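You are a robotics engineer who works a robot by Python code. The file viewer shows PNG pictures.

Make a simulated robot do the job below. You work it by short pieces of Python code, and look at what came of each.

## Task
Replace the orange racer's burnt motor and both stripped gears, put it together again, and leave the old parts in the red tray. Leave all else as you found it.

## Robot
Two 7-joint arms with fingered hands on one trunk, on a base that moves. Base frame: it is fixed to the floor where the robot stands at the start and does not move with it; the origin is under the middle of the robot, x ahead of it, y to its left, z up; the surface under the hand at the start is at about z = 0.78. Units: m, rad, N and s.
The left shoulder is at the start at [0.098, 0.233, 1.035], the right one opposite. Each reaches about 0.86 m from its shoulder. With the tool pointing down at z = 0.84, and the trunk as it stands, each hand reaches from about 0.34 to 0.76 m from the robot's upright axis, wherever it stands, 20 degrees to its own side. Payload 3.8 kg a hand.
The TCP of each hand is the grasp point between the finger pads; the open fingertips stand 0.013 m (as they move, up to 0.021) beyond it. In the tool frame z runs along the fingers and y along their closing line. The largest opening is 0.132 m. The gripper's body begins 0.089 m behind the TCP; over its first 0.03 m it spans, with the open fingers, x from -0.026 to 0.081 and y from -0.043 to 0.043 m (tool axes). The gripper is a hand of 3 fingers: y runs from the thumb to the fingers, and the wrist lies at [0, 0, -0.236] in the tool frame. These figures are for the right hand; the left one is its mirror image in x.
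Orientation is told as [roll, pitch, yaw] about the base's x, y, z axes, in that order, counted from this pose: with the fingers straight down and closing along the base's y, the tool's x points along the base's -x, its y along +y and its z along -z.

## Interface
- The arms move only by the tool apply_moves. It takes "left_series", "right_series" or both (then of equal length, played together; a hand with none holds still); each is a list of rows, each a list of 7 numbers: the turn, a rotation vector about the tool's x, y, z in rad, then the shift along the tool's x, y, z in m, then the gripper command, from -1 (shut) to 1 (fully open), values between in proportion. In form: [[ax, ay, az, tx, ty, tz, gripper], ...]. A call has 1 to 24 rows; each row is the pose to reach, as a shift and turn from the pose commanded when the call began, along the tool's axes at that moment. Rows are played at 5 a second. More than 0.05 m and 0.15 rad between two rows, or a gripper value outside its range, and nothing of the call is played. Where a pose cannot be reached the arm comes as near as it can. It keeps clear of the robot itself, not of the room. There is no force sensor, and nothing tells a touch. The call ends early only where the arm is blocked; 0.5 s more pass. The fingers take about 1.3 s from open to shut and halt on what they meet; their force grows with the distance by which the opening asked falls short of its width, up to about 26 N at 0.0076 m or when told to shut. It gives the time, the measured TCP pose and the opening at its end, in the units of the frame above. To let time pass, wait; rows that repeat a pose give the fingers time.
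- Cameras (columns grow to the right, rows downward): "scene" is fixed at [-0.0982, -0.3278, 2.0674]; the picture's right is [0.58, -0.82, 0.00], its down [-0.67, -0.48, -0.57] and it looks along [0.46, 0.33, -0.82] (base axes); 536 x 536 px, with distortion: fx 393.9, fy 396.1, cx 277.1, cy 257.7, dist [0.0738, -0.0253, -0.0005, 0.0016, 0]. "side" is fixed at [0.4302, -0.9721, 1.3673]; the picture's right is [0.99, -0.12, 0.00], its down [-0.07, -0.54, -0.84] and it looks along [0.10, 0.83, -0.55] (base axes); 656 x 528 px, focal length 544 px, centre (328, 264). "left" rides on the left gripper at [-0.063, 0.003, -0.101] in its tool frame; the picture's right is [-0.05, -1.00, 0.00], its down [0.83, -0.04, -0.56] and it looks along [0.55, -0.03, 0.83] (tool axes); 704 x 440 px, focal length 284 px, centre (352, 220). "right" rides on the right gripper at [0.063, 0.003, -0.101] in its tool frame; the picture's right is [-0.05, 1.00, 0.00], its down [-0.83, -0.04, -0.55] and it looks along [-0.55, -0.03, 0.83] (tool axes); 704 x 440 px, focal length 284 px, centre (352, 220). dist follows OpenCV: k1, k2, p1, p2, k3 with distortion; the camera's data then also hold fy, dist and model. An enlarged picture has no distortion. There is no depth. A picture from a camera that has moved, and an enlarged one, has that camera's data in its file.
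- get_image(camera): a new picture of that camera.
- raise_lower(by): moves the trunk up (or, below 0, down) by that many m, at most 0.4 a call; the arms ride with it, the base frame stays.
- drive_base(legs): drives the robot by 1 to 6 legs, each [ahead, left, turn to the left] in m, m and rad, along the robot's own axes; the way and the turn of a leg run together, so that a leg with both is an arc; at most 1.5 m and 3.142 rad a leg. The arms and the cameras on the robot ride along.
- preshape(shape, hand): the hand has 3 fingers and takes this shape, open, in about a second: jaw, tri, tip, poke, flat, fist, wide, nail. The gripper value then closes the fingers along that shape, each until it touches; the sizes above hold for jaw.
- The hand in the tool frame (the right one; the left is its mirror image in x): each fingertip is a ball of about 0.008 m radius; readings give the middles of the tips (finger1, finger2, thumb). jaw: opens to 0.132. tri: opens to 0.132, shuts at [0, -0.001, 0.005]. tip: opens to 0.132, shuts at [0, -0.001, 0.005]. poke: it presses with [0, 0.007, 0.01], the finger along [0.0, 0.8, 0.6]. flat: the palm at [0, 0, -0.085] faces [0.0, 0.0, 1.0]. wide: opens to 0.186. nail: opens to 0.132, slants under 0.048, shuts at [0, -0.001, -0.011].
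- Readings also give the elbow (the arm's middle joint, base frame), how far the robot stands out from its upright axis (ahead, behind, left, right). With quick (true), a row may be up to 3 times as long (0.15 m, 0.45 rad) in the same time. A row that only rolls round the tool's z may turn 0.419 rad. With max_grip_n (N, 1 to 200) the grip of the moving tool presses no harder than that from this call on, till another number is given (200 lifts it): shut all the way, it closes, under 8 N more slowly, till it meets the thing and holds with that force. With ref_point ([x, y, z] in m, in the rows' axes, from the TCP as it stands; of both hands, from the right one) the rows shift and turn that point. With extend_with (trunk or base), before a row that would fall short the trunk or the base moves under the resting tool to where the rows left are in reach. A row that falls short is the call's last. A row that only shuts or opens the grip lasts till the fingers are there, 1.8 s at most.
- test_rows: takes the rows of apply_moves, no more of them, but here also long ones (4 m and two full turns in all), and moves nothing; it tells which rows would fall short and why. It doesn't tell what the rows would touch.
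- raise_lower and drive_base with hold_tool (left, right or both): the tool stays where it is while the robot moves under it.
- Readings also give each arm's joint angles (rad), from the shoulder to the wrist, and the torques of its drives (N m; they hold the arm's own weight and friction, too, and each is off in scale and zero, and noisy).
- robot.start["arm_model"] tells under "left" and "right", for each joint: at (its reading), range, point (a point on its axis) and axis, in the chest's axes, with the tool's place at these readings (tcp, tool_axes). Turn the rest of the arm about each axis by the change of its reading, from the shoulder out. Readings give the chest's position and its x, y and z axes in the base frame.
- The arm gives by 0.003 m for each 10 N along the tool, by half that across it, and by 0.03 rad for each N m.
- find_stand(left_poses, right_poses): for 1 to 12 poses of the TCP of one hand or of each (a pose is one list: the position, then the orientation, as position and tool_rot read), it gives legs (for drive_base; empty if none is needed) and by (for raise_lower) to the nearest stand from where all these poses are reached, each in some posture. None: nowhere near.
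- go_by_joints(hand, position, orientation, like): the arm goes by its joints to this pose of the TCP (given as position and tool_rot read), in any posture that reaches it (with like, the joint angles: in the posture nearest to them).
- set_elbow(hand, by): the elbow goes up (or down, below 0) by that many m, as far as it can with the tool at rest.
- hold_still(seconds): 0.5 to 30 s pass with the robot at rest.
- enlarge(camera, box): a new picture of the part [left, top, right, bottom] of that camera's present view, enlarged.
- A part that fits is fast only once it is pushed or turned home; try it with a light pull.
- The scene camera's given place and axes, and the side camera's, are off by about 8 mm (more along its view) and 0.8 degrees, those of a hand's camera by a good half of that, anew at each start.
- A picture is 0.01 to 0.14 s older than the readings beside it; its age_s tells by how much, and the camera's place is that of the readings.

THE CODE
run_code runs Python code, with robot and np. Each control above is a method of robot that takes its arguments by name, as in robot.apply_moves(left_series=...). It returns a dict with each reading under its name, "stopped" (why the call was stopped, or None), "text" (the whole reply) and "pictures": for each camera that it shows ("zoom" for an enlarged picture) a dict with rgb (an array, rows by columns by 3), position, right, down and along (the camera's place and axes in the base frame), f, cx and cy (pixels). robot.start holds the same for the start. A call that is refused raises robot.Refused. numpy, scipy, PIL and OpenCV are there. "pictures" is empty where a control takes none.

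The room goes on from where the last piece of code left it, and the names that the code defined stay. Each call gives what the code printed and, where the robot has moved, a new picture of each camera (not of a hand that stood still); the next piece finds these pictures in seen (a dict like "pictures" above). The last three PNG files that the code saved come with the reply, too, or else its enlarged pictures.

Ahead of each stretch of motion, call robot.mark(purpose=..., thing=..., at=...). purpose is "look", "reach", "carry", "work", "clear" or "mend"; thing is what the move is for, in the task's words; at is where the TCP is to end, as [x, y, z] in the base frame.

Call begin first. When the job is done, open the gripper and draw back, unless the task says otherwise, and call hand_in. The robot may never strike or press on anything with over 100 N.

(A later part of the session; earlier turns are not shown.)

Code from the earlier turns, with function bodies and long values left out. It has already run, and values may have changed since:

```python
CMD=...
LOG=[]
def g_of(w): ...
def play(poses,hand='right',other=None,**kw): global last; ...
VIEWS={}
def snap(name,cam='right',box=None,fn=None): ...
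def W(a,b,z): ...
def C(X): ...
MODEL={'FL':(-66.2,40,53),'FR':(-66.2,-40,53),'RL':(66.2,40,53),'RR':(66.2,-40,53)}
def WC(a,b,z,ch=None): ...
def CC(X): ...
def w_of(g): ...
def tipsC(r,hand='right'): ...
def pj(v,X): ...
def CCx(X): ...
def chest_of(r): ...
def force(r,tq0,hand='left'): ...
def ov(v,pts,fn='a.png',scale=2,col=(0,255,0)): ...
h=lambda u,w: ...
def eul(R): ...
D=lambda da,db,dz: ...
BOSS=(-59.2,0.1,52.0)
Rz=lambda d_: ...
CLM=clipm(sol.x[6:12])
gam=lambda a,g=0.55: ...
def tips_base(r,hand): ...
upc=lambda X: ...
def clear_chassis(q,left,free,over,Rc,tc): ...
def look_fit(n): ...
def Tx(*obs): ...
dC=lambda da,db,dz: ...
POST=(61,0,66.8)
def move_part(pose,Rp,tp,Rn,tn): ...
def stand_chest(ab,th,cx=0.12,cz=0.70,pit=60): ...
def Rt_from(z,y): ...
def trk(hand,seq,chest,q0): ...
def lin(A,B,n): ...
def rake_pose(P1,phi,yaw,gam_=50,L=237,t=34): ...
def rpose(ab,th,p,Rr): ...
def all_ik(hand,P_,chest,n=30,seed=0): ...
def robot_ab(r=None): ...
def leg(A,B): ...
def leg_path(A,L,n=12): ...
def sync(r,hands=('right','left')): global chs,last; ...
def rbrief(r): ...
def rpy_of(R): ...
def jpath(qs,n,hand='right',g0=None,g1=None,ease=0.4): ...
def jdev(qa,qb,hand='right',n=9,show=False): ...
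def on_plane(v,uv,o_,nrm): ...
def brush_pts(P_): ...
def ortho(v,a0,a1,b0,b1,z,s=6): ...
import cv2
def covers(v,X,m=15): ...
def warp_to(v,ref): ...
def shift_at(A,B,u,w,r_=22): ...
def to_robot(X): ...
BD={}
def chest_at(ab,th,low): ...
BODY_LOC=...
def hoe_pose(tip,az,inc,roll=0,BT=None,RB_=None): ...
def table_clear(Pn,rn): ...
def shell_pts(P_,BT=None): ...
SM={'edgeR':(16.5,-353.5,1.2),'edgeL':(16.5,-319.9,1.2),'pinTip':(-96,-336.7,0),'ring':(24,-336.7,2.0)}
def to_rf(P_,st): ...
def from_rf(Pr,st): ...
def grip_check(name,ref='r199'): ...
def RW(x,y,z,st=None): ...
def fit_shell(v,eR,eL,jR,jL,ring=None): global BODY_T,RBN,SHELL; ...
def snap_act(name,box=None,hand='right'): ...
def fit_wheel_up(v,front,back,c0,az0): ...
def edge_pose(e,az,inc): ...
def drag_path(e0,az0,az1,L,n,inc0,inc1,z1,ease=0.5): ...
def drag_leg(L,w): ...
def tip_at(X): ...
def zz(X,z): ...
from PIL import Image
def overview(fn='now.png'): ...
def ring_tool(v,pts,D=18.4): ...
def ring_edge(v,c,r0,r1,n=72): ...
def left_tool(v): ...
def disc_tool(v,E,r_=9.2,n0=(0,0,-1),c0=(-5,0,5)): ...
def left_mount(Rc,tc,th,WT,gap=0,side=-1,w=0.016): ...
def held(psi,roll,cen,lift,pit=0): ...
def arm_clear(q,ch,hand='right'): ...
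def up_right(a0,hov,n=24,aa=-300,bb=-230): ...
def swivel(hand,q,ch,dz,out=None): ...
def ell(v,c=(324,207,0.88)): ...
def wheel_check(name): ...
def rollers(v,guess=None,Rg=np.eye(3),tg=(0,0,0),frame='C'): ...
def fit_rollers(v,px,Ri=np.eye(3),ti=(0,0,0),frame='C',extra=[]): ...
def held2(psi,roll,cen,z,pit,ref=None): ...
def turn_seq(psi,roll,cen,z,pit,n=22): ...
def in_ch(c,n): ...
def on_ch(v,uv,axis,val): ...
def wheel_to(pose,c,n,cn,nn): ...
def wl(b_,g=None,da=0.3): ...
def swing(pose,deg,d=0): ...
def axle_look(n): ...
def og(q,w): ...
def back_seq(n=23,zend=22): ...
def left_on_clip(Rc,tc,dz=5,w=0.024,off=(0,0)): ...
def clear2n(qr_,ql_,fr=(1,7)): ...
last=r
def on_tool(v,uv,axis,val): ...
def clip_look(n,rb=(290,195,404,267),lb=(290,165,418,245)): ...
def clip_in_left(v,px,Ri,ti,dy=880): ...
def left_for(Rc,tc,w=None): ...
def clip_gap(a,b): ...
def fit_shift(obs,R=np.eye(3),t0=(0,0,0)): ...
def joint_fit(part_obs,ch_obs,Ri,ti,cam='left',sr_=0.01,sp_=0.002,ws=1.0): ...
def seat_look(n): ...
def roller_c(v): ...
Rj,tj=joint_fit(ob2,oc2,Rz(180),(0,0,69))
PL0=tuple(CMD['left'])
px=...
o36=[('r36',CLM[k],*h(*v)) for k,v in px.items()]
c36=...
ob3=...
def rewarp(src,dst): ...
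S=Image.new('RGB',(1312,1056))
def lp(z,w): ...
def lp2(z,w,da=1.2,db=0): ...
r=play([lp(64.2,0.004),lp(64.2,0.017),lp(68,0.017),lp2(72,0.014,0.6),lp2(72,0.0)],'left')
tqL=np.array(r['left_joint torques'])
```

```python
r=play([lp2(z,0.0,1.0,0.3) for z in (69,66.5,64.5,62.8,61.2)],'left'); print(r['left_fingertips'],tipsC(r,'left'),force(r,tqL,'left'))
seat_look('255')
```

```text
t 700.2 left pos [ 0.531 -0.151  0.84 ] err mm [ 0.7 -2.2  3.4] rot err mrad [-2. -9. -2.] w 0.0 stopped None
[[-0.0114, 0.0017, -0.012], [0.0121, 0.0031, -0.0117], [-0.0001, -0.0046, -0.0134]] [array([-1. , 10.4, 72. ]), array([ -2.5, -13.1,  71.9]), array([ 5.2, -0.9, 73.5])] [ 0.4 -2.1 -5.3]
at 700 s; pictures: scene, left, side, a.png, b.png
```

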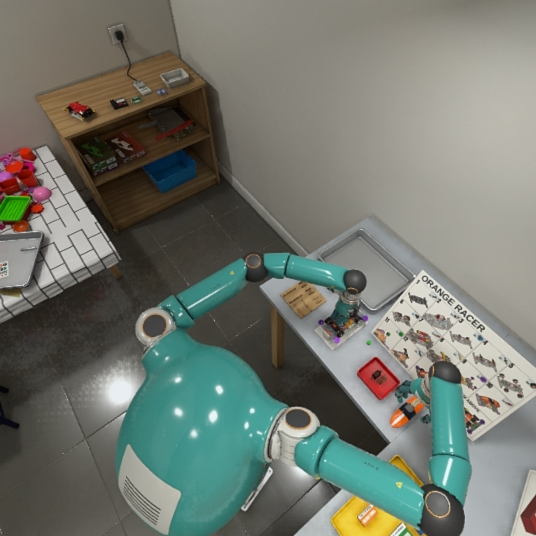

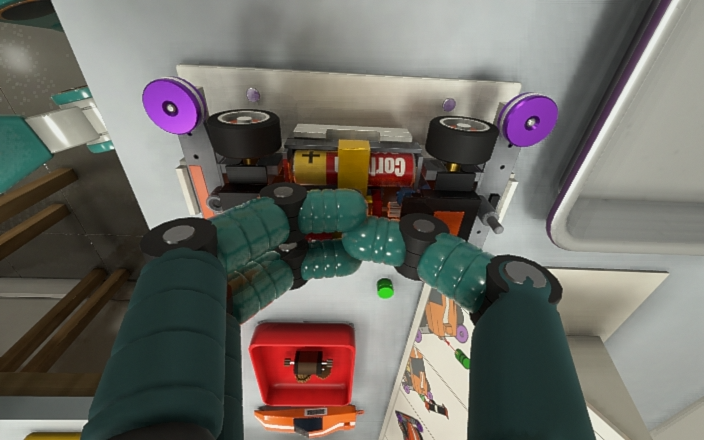

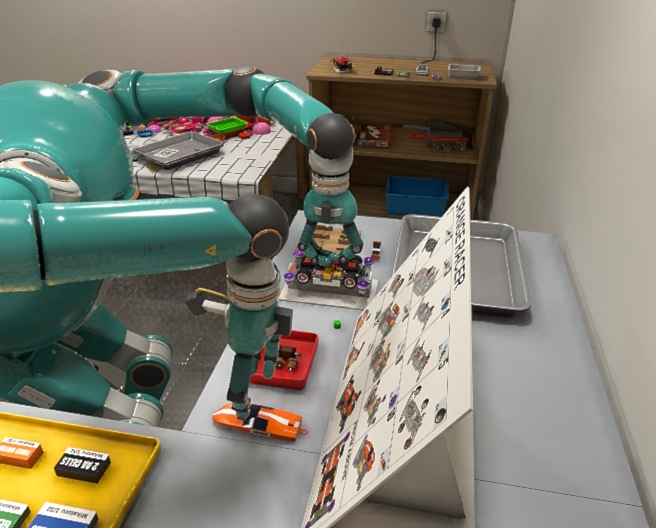

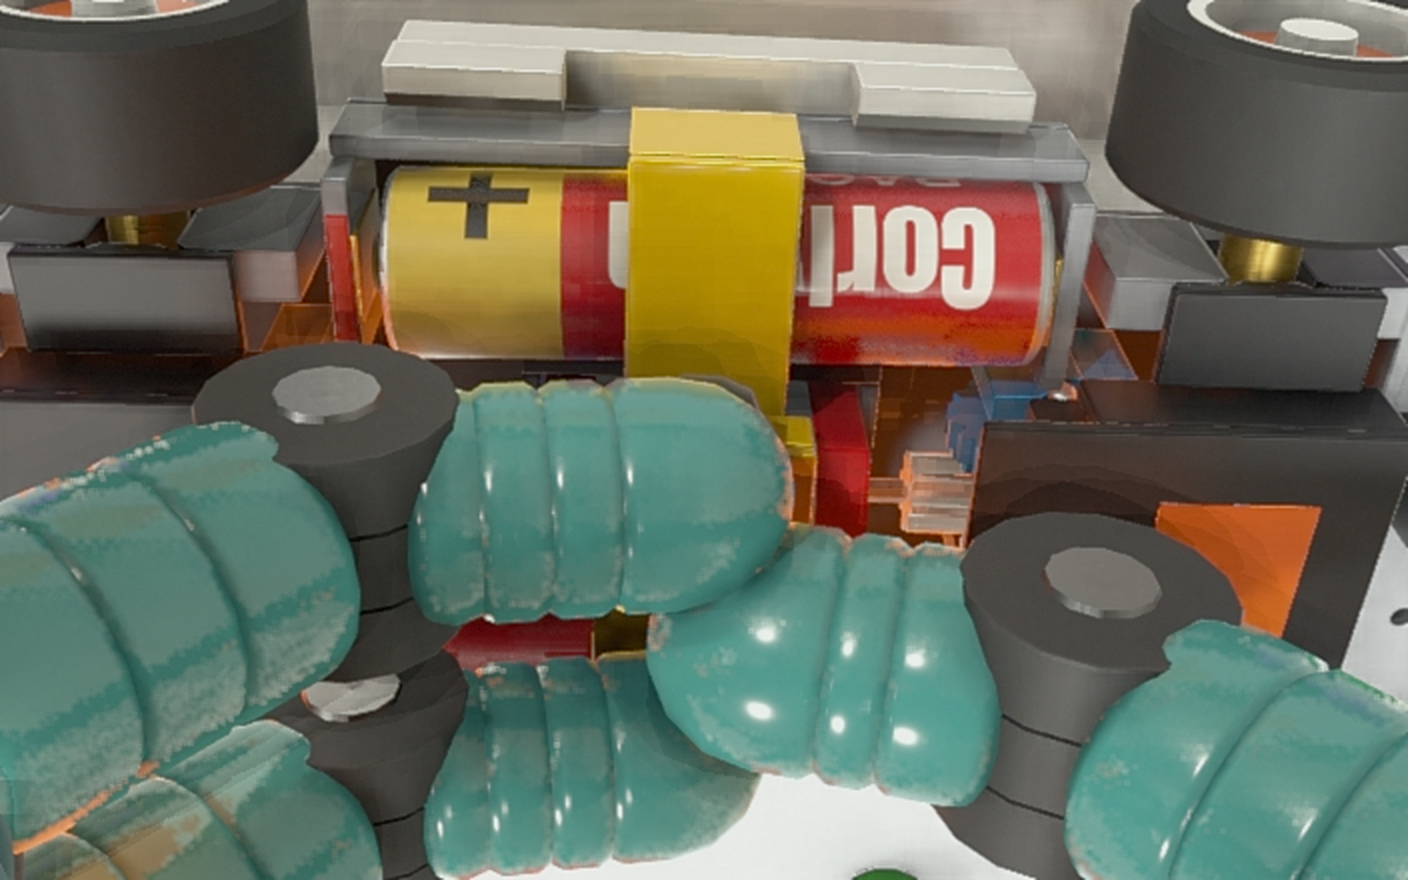

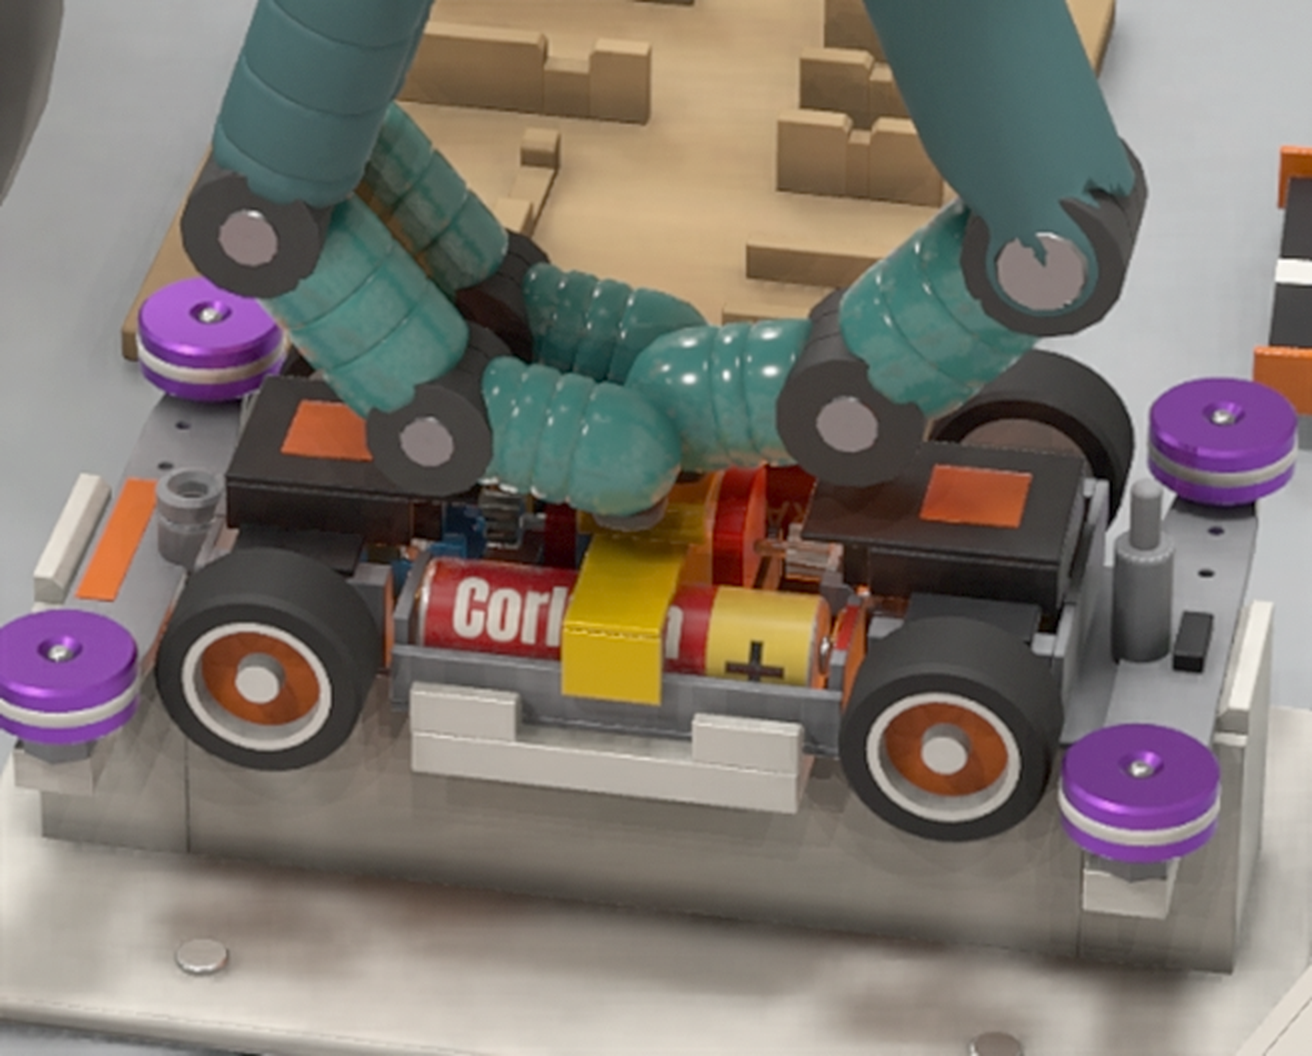

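```python
sq=[lp2(65,0.0,1.0,0.3),lp2(68.5,0.0,1.0,0.3),lp2(68.5,0.017,1.0,0.3),lp2(65.5,0.017,0.5,0.3),lp2(63.6,0.017,0.5,0.3),lp2(63.6,0.004,0.5,0.3)]
r=play(sq,'left',max_grip_n=7); print(r['left_fingertips']); tqL=np.array(r['left_joint torques']); snap('s256a','side',[285,232,375,302])
r=play([lp2(65.3,0.004,0.5,0.3),lp2(67,0.004,0.5,0.3)],'left'); print(r['left_fingertips'],force(r,tqL,'left'))
seat_look('256')
```

```text
t 703.0 left pos [ 0.531 -0.151  0.84 ] err mm [ 0.9 -2.   1.1] rot err mrad [-1. -7. -2.] w 0.0098 stopped None
[[-0.0121, 0.0127, -0.0112], [0.012, 0.0127, -0.0117], [0.0, -0.0137, -0.0117]]
t 703.7 left pos [ 0.53  -0.151  0.842] err mm [-0.2 -1.6 -0.8] rot err mrad [ 1. -8. -2.] w 0.0095 stopped None
[[-0.0121, 0.0127, -0.0112], [0.012, 0.0127, -0.0117], [0.0, -0.0137, -0.0117]] [0.1 1.  3.8]
at 704 s; pictures: scene, left, side, a.png, b.png
```

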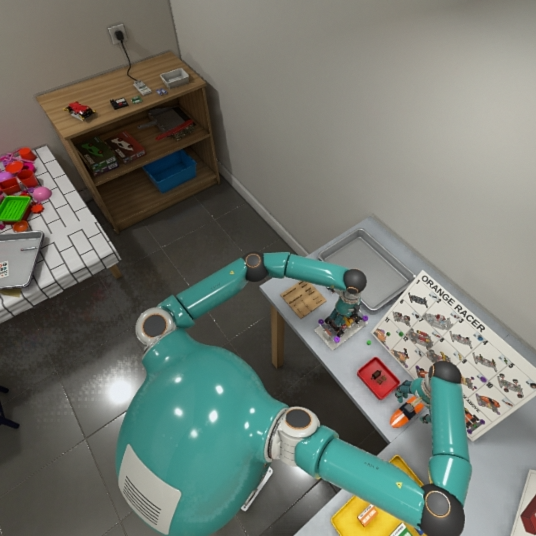

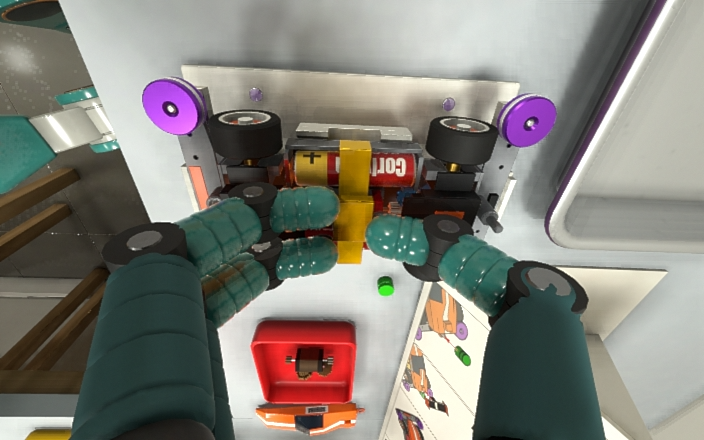

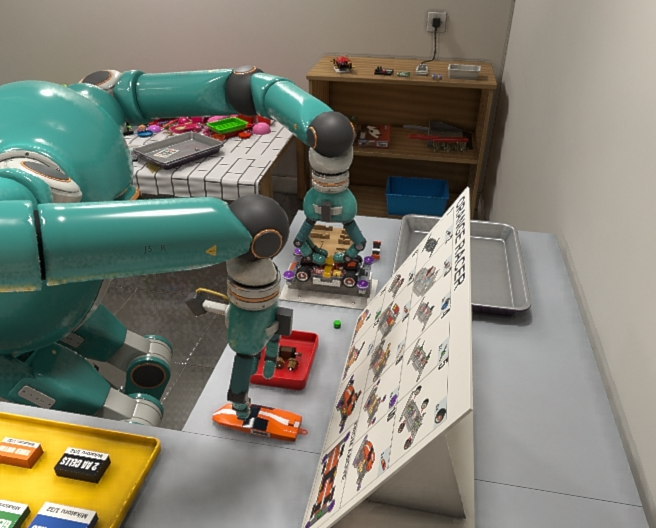

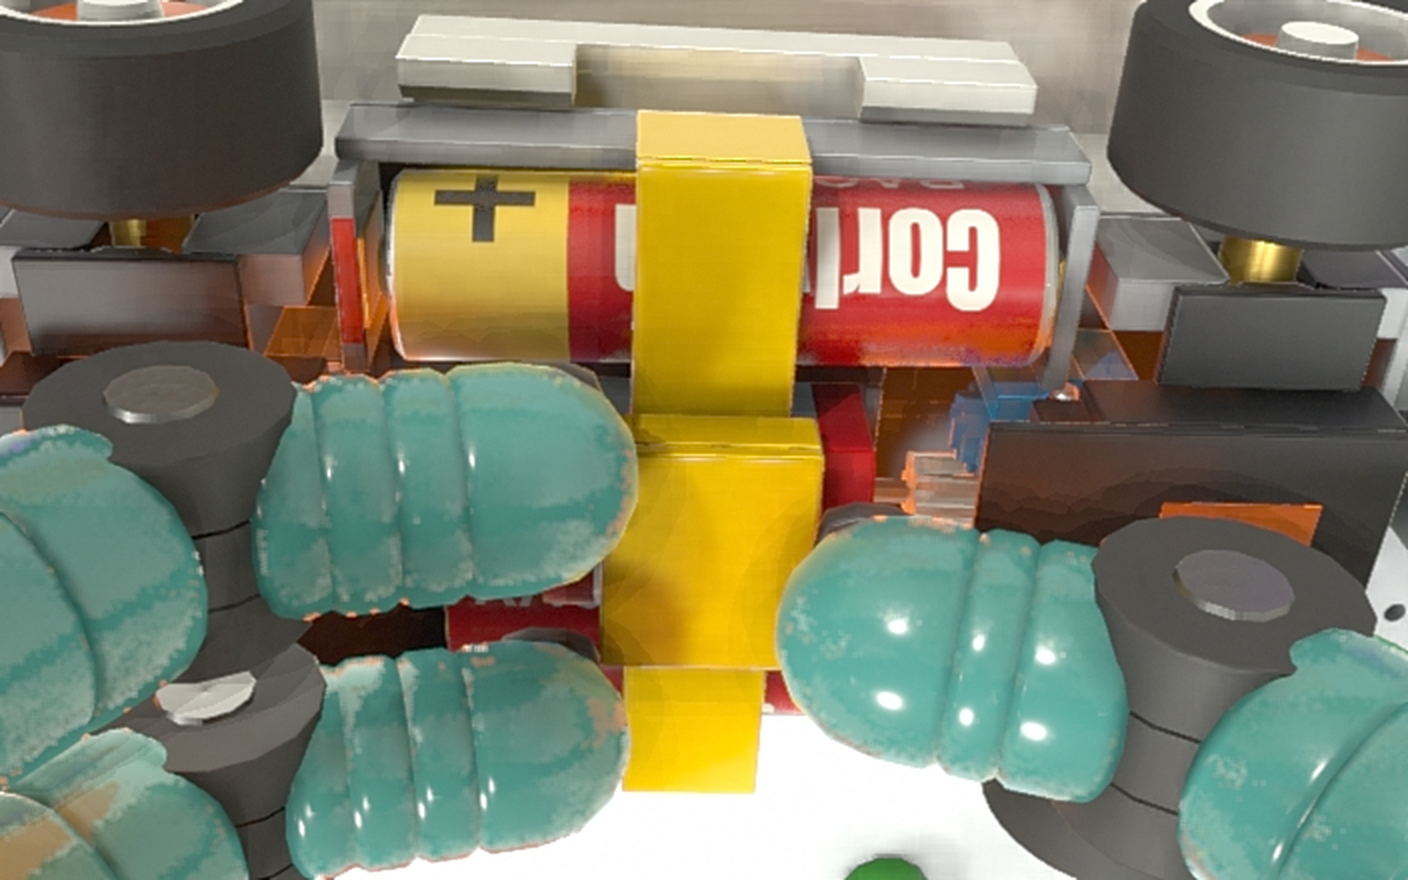

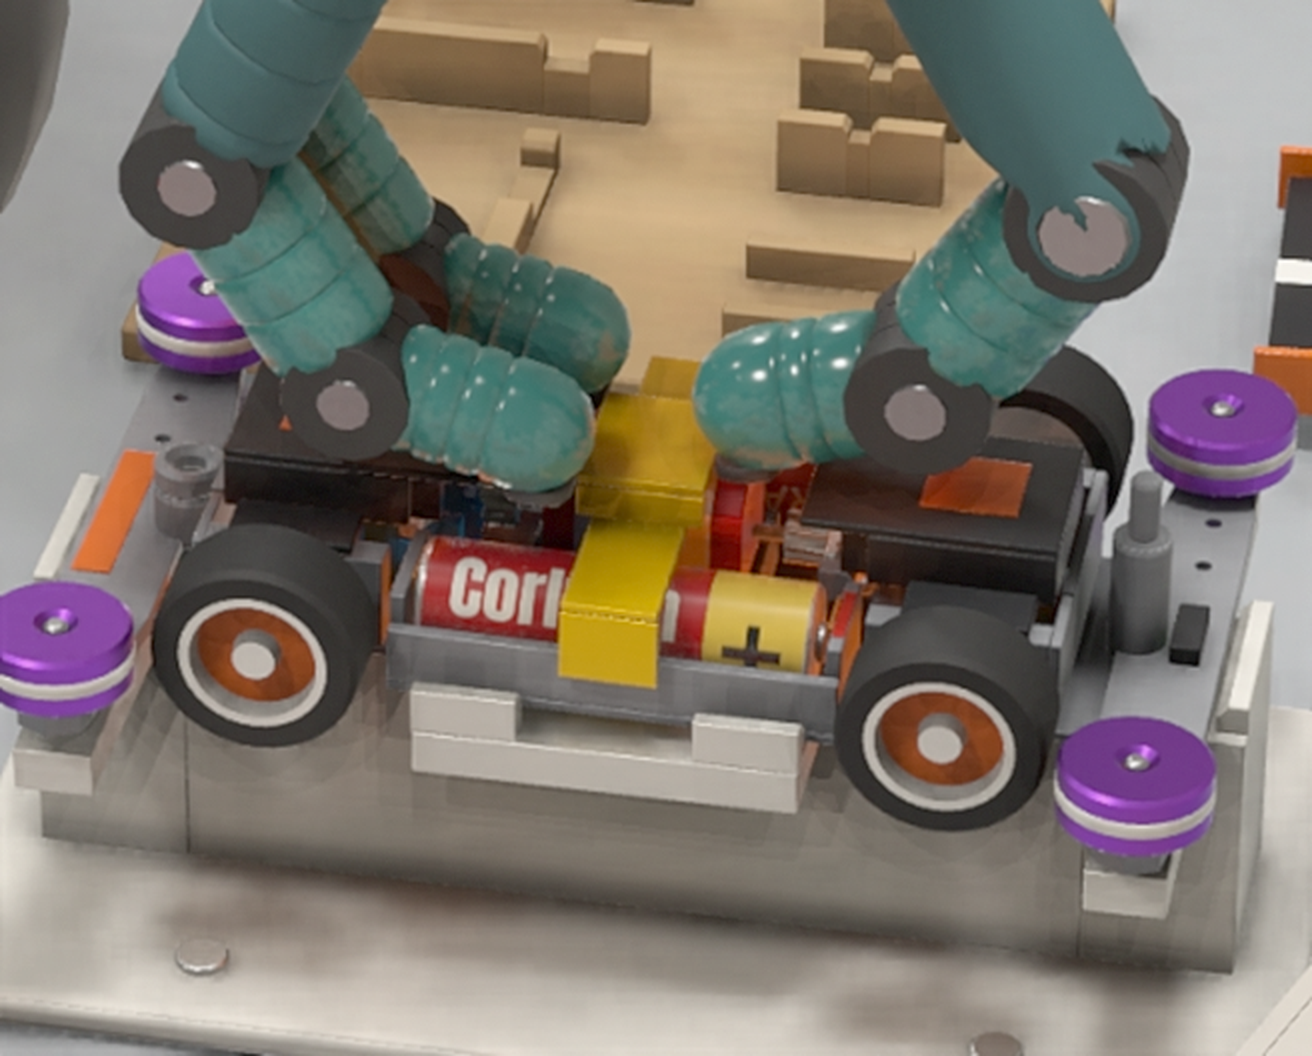

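```python
import inspect
for hd in ['left','right']:
    print(hd,CC(CMD[hd][0]),eul(CMD[hd][1]),w_of(CMD[hd][2]))
```

```text
left [-1.2  0.7 62.5] [89.9  0.4 -0.8] 3.9999999999999964
right [ -40.6 -334.5   75. ] [-0.1  5.2  0. ] 58.0
at 704 s; pictures: none, as the robot has not moved
```

```python
print(len(LOG))
chs=chest_of(last)
ql=last['left_joint angles']; print(ql)
down=[lp2(65.3,0.004,0.5,0.3),lp2(63.8,0.004,0.5,0.3),lp2(63.8,0.016,0.5,0.3),lp2(68,0.018,0.5,0.3),lp2(80,0.024,0.5,0.3),lp2(95,0.03,0.5,0.3)]
for p in down: print(CC(p[0]),w_of(p[2]))
print(last['left_position'],last['right_position'],C(last['left_elbow']),C(last['right_elbow']))
```

```text
256
[2.281, 0.237, -1.408, 0.977, -1.393, 1.552, 0.916]
[-1.2  0.7 60.8] 3.9999999999999964
[-1.2  0.7 59.3] 3.9999999999999964
[-1.2  0.7 59.3] 16.0
[-1.2  0.7 63.5] 18.0
[-1.2  0.7 75.5] 24.0
[-1.2  0.7 90.5] 30.000000000000004
[0.5297, -0.1506, 0.8417] [0.3928, -0.4577, 0.8554] [-202.   222.2  297.2] [-265.8 -494.4  351.9]
at 704 s; pictures: none, as the robot has not moved
```

```python
robot.mark(purpose='clear',thing='motor clip',at=[float(x) for x in down[-1][0]])
seq=[lp2(65.3,0.004,0.5,0.3),lp2(63.8,0.004,0.5,0.3),lp2(63.8,0.016,0.5,0.3),lp2(68,0.018,0.5,0.3),lp2(82,0.024,0.5,0.3),lp2(100,0.03,0.5,0.3)]
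r=play(seq,'left')
seat_look('clipdone')
pts=[WC(*MODEL[k]) for k in ('FR','FL','RR','RL')]+[WC(*POST),WC(*BOSS)]
ov('sclipdone',pts,'b.png')
```

```text
t 705.9 left pos [ 0.529 -0.149  0.876] err mm [-0.4 -0.3  0.6] rot err mrad [-1. -7. -2.] w 0.027 stopped None
at 706 s; pictures: scene, left, side, a.png, b.png
```

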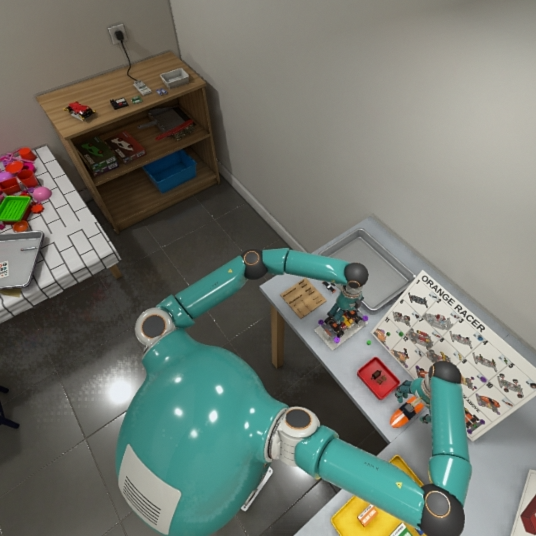

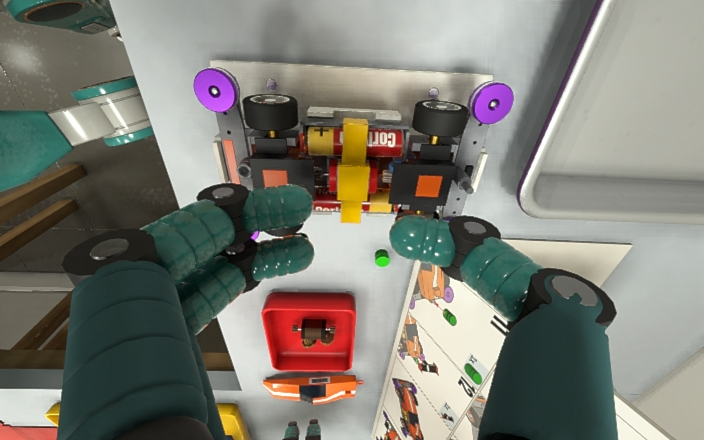

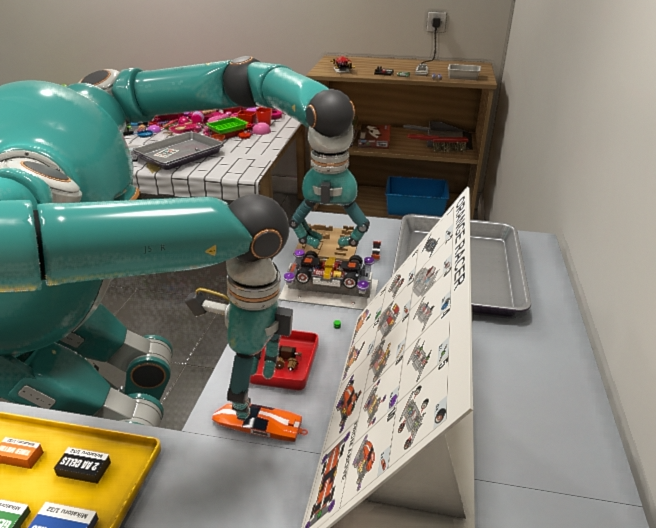

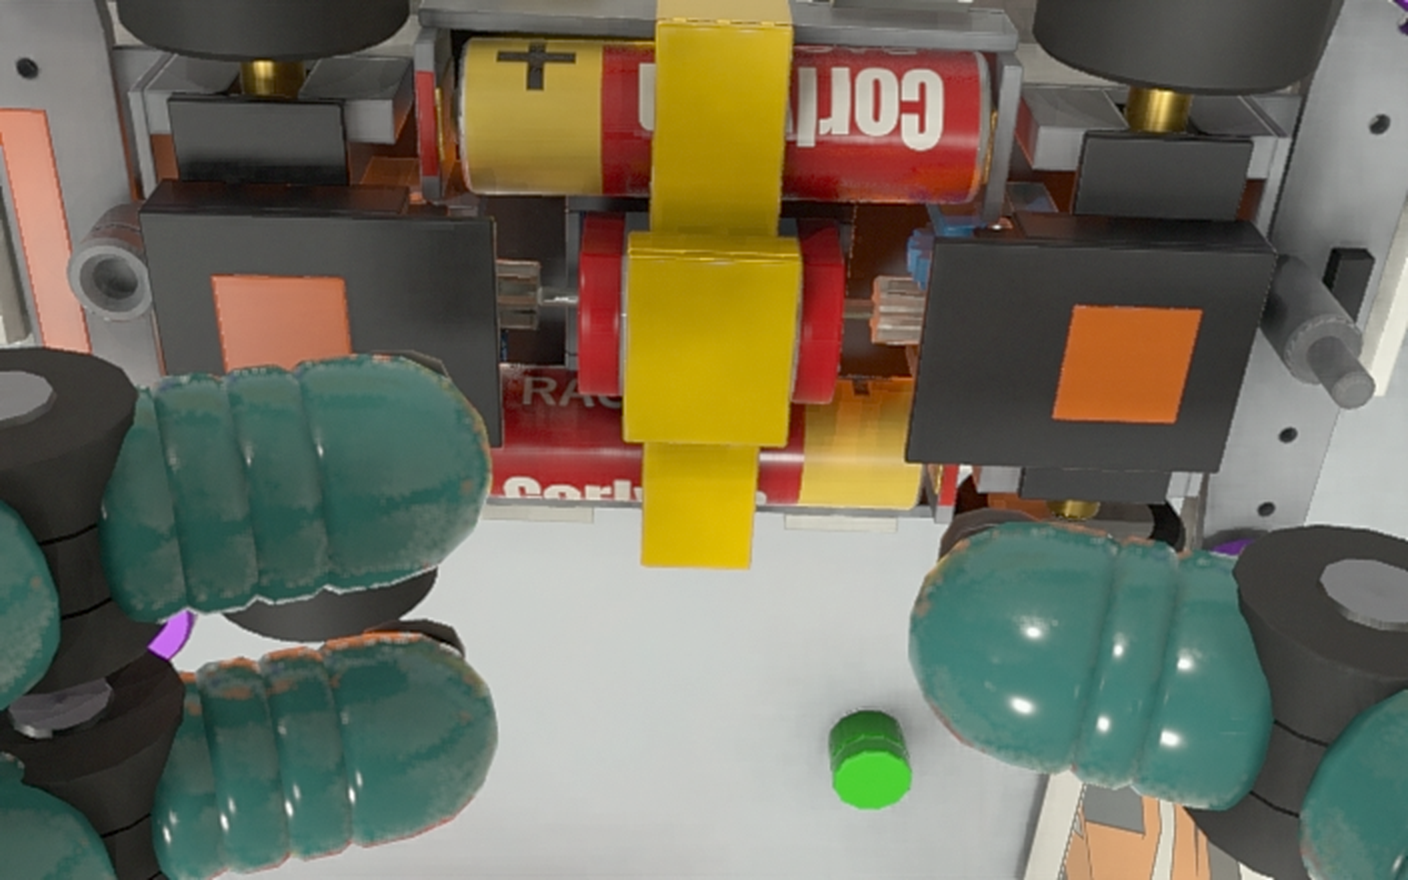

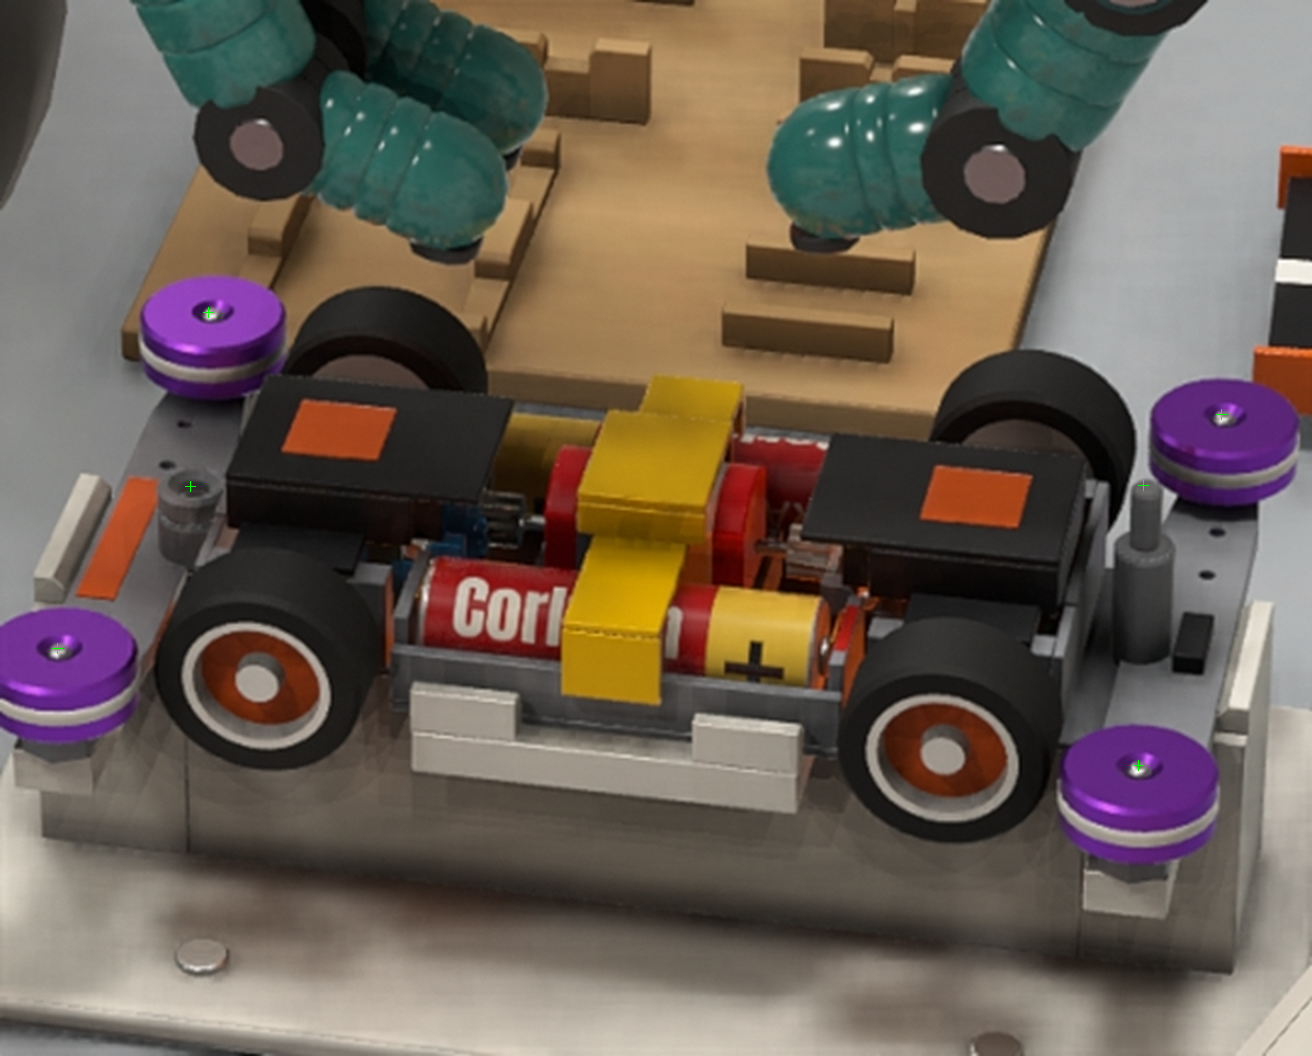

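```python
print(BD); print(BODY_LOC); print(SM)
snap('rb0','right'); snap('rb1','right',[232,100,472,400]); snap('sb1','side',[205,380,325,460])
gam(VIEWS['rb0']['rgb'],0.8).resize((1408,880),Image.LANCZOS).save('a.png')
im=gam(VIEWS['rb1']['rgb'],0.8); print(im.size); im.resize((im.size[0]*2,im.size[1]*2),Image.LANCZOS).save('b.png')
im=gam(VIEWS['sb1']['rgb'],0.8); print(im.size); im.resize((im.size[0]*2,im.size[1]*2),Image.LANCZOS).save('c.png')
for k in VIEWS:
    if k[1:3] in ('30','31','32','33','34') or k[1:3] in('28','29'): print(k,VIEWS[k]['rgb'].shape,round(VIEWS[k]['f']), None if VIEWS[k].get('cmd') is None else CC(VIEWS[k]['cmd'][0]))
```

```text
{'noseR top': array([-104.794, -343.42 ,    7.021]), 'nose stripe': array([-104.687, -337.253,    7.572]), 'j1 R top': array([ -90.327, -353.545,   13.618]), 'j1 hood': array([ -90.333, -336.672,   16.952]), 'j2 R top': array([ -73.107, -355.704,   14.406]), 'winFR': array([ -55.461, -357.362,   17.864]), 'winFL': array([ -56.046, -315.61 ,   16.551]), 'winRR': array([ -21.472, -356.681,   16.424]), 'roofFR': array([ -36.959, -343.823,   26.491]), 'roofFL': array([ -37.475, -328.112,   26.442]), 'rearR top': array([  16.882, -354.039,   10.517]), 'j1 L top': array([ -91.081, -320.184,   13.027]), 'stripe win R': array([ -55.655, -339.759,   19.515])}
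{'tip': (29, -336.7, 1.5), 'edgeR': (16.5, -353.5, 1.2), 'edgeL': (16.5, -319.9, 1.2), 'edge': (16.5, -336.7, 1.2), 'nose': (-104.8, -336.7, 4), 'stub': (7.6, -336.7, 21), 'pinch': (np.float64(-80.0), np.float64(-336.7), np.float64(12.3)), 'pin': (-96, -336.7, 0)}
{'edgeR': (16.5, -353.5, 1.2), 'edgeL': (16.5, -319.9, 1.2), 'pinTip': (-96, -336.7, 0), 'ring': (24, -336.7, 2.0)}
(704, 440)
(656, 528)
r28t (440, 704, 3) 781 [  38.3 -100.5   14.9]
s29 (528, 656, 3) 2870 None
l29 (440, 704, 3) 606 [-41.7  -0.   82.7]
r29a (440, 704, 3) 800 [ 0.1 -0.6 97.6]
r29b (440, 704, 3) 833 [ 0.1 -0.6 97.6]
r30a (440, 704, 3) 800 [-0.1 -0.2 69.2]
r30b (440, 704, 3) 769 [-0.1 -0.2 69.2]
s30 (528, 656, 3) 2870 None
r31a (440, 704, 3) 800 [-0.1 -0.2 83.2]
l31 (440, 704, 3) 606 [-41.7  -0.   71.2]
s31 (528, 656, 3) 2870 None
r31b (440, 704, 3) 769 [-0.1 -0.2 83.2]
s32 (528, 656, 3) 2540 None
s32b (528, 656, 3) 3241 None
c32 (536, 536, 3) 2832 None
r33 (440, 704, 3) 416 [ -35.6 -335.5   16.8]
r34 (440, 704, 3) 416 [ -35.6 -335.5   16.8]
s34 (528, 656, 3) 2540 None
at 706 s; pictures: a.png, b.png, c.png
```

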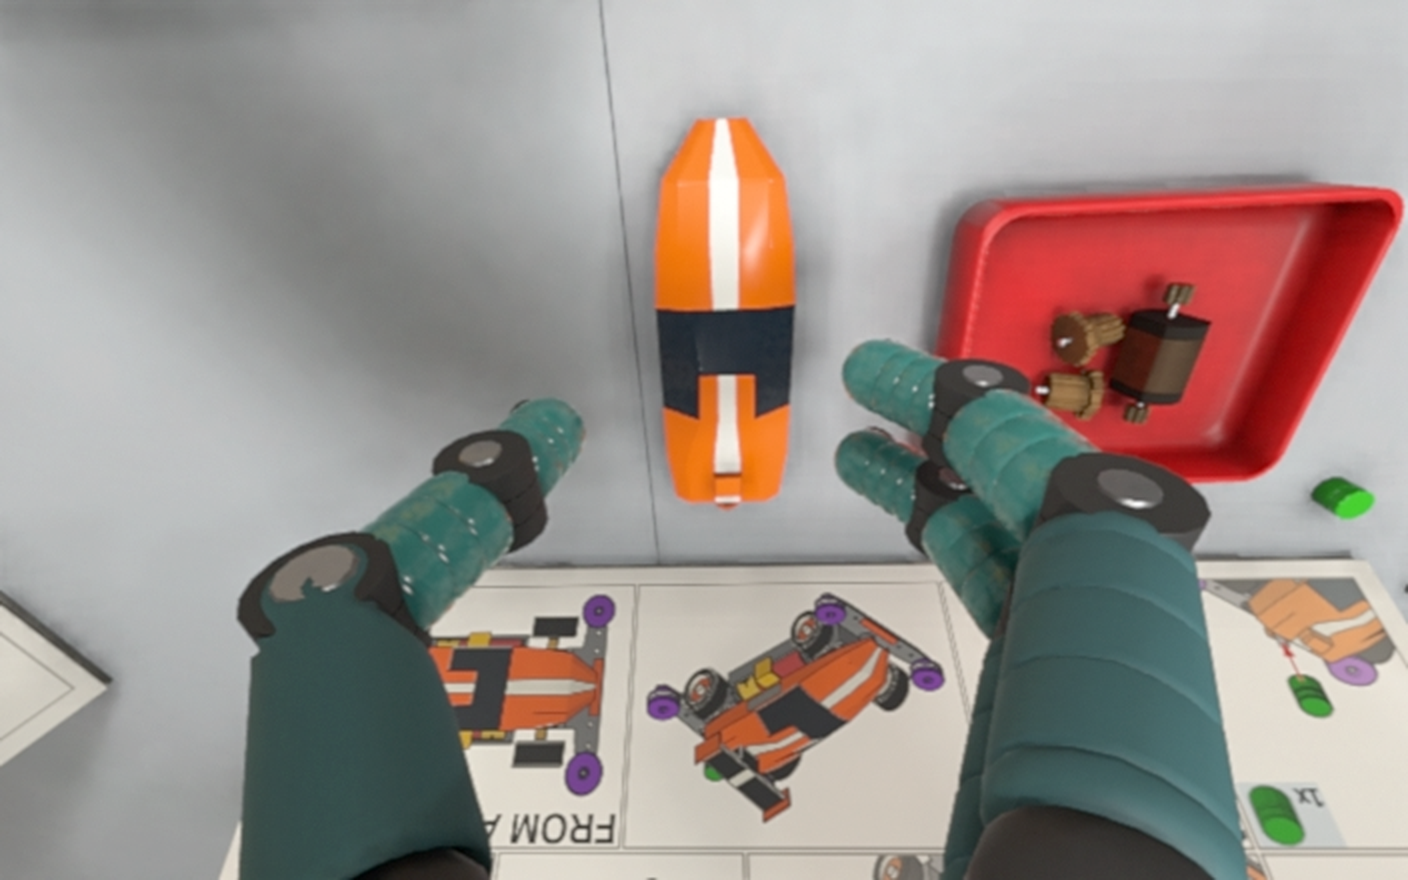

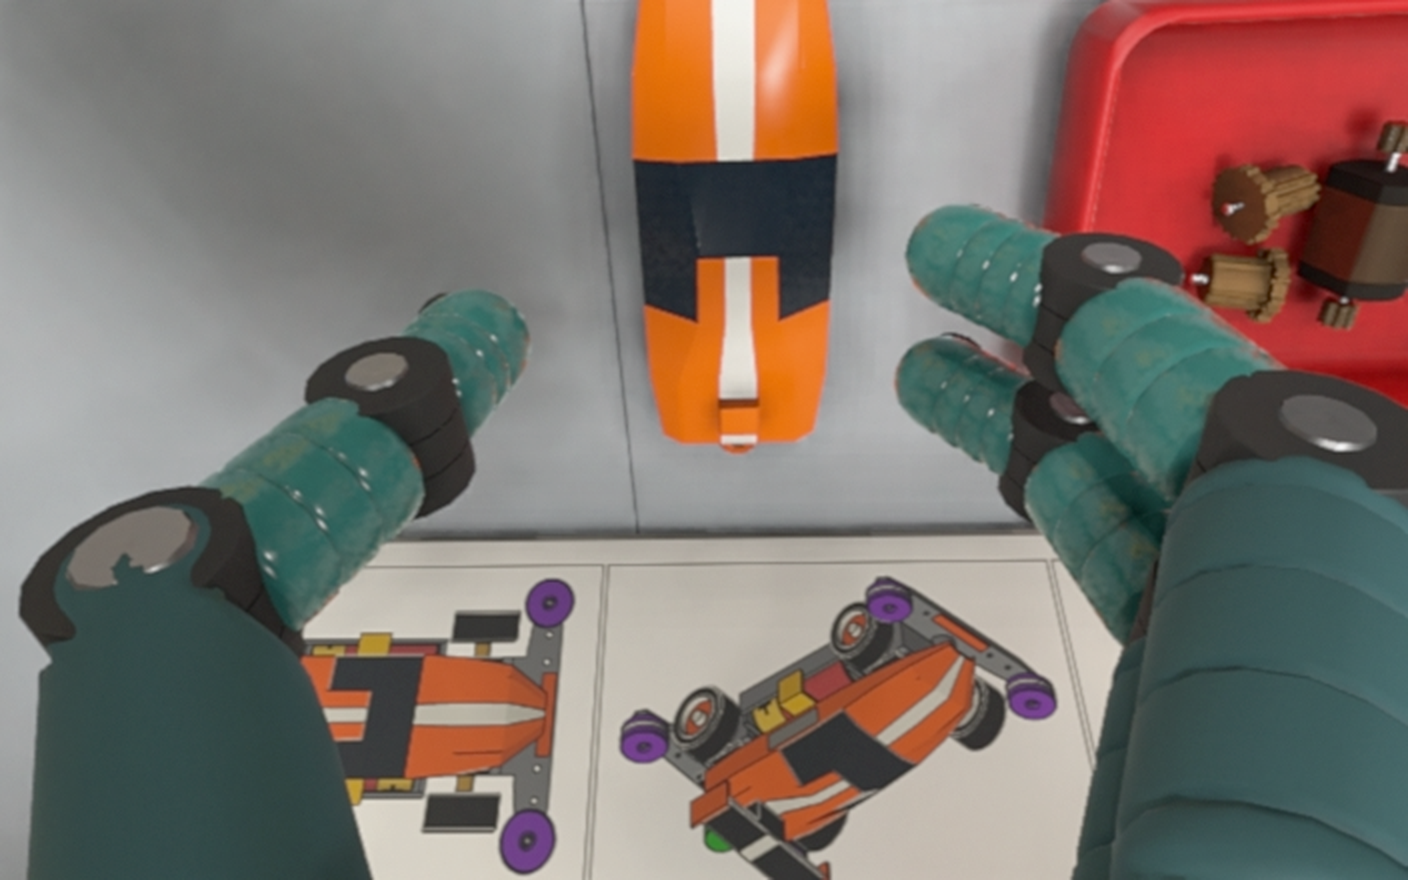

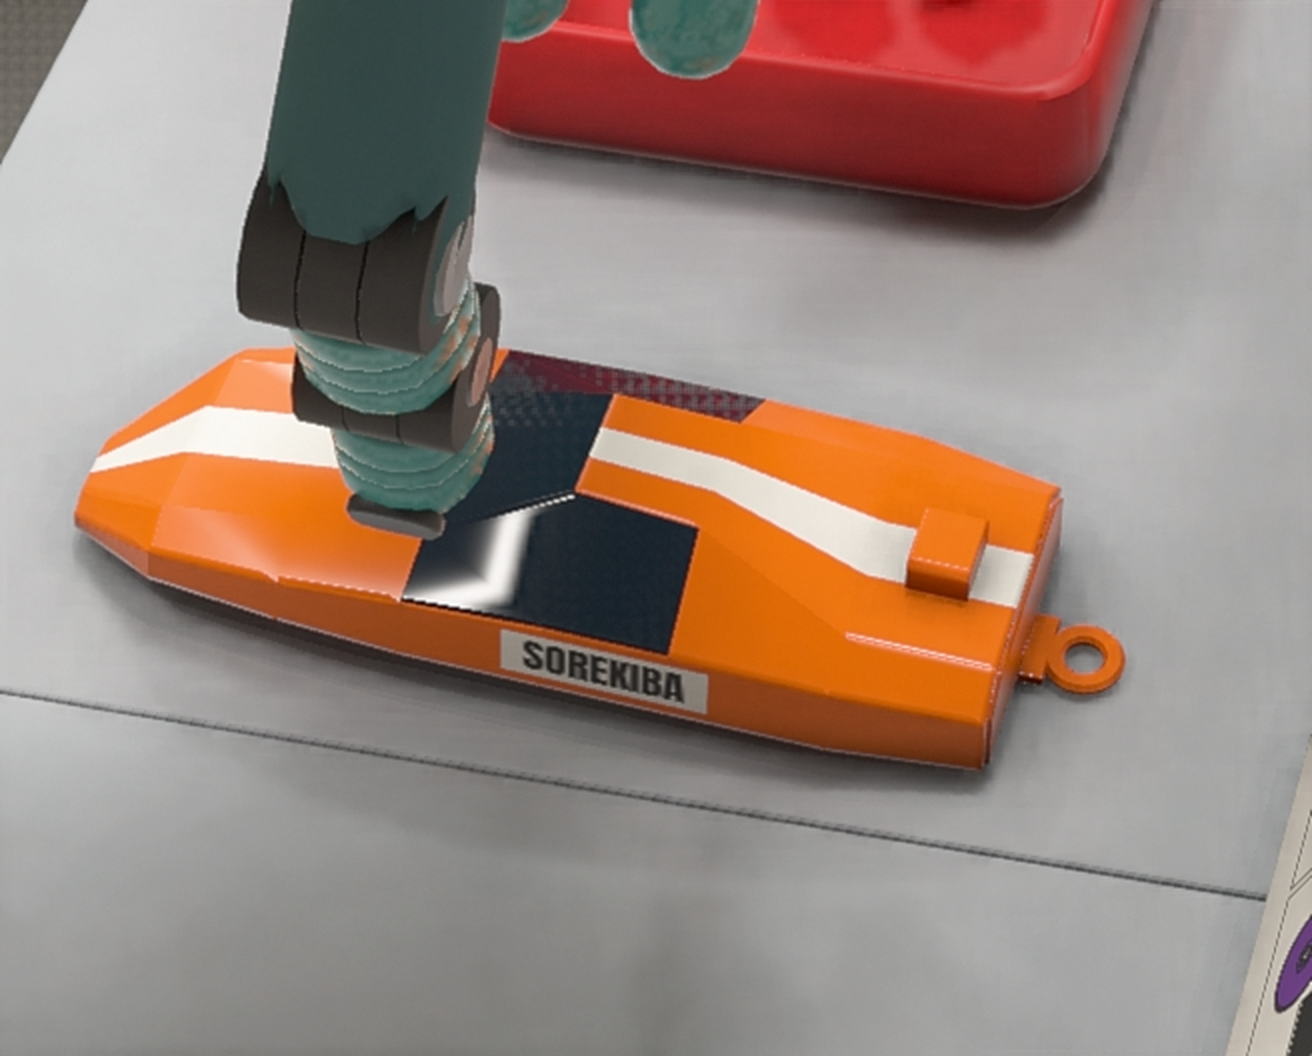

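```python
snap('rb2','right',[200,52,528,257])
ov('rb2',[W(*v) for v in BD.values()],'a.png')
ov('sb1',[W(*v) for v in BD.values()]+[W(*v) for v in BODY_LOC.values()]+[W(*SM['ring'])],'b.png')
S=Image.new('RGB',(1408,1408))
S.paste(gam(VIEWS['r30a']['rgb'],0.8),(0,0)); S.paste(gam(VIEWS['r30b']['rgb'],0.8),(704,0))
S.paste(gam(VIEWS['r33']['rgb'],0.8),(0,440)); S.paste(gam(VIEWS['r31a']['rgb'],0.8),(704,440))
S.paste(gam(VIEWS['s30']['rgb'],0.8),(0,880)); S.paste(gam(VIEWS['s31']['rgb'],0.8),(704,880))
S.save('c.png')
```

```text
at 706 s; pictures: a.png, b.png, c.png
```

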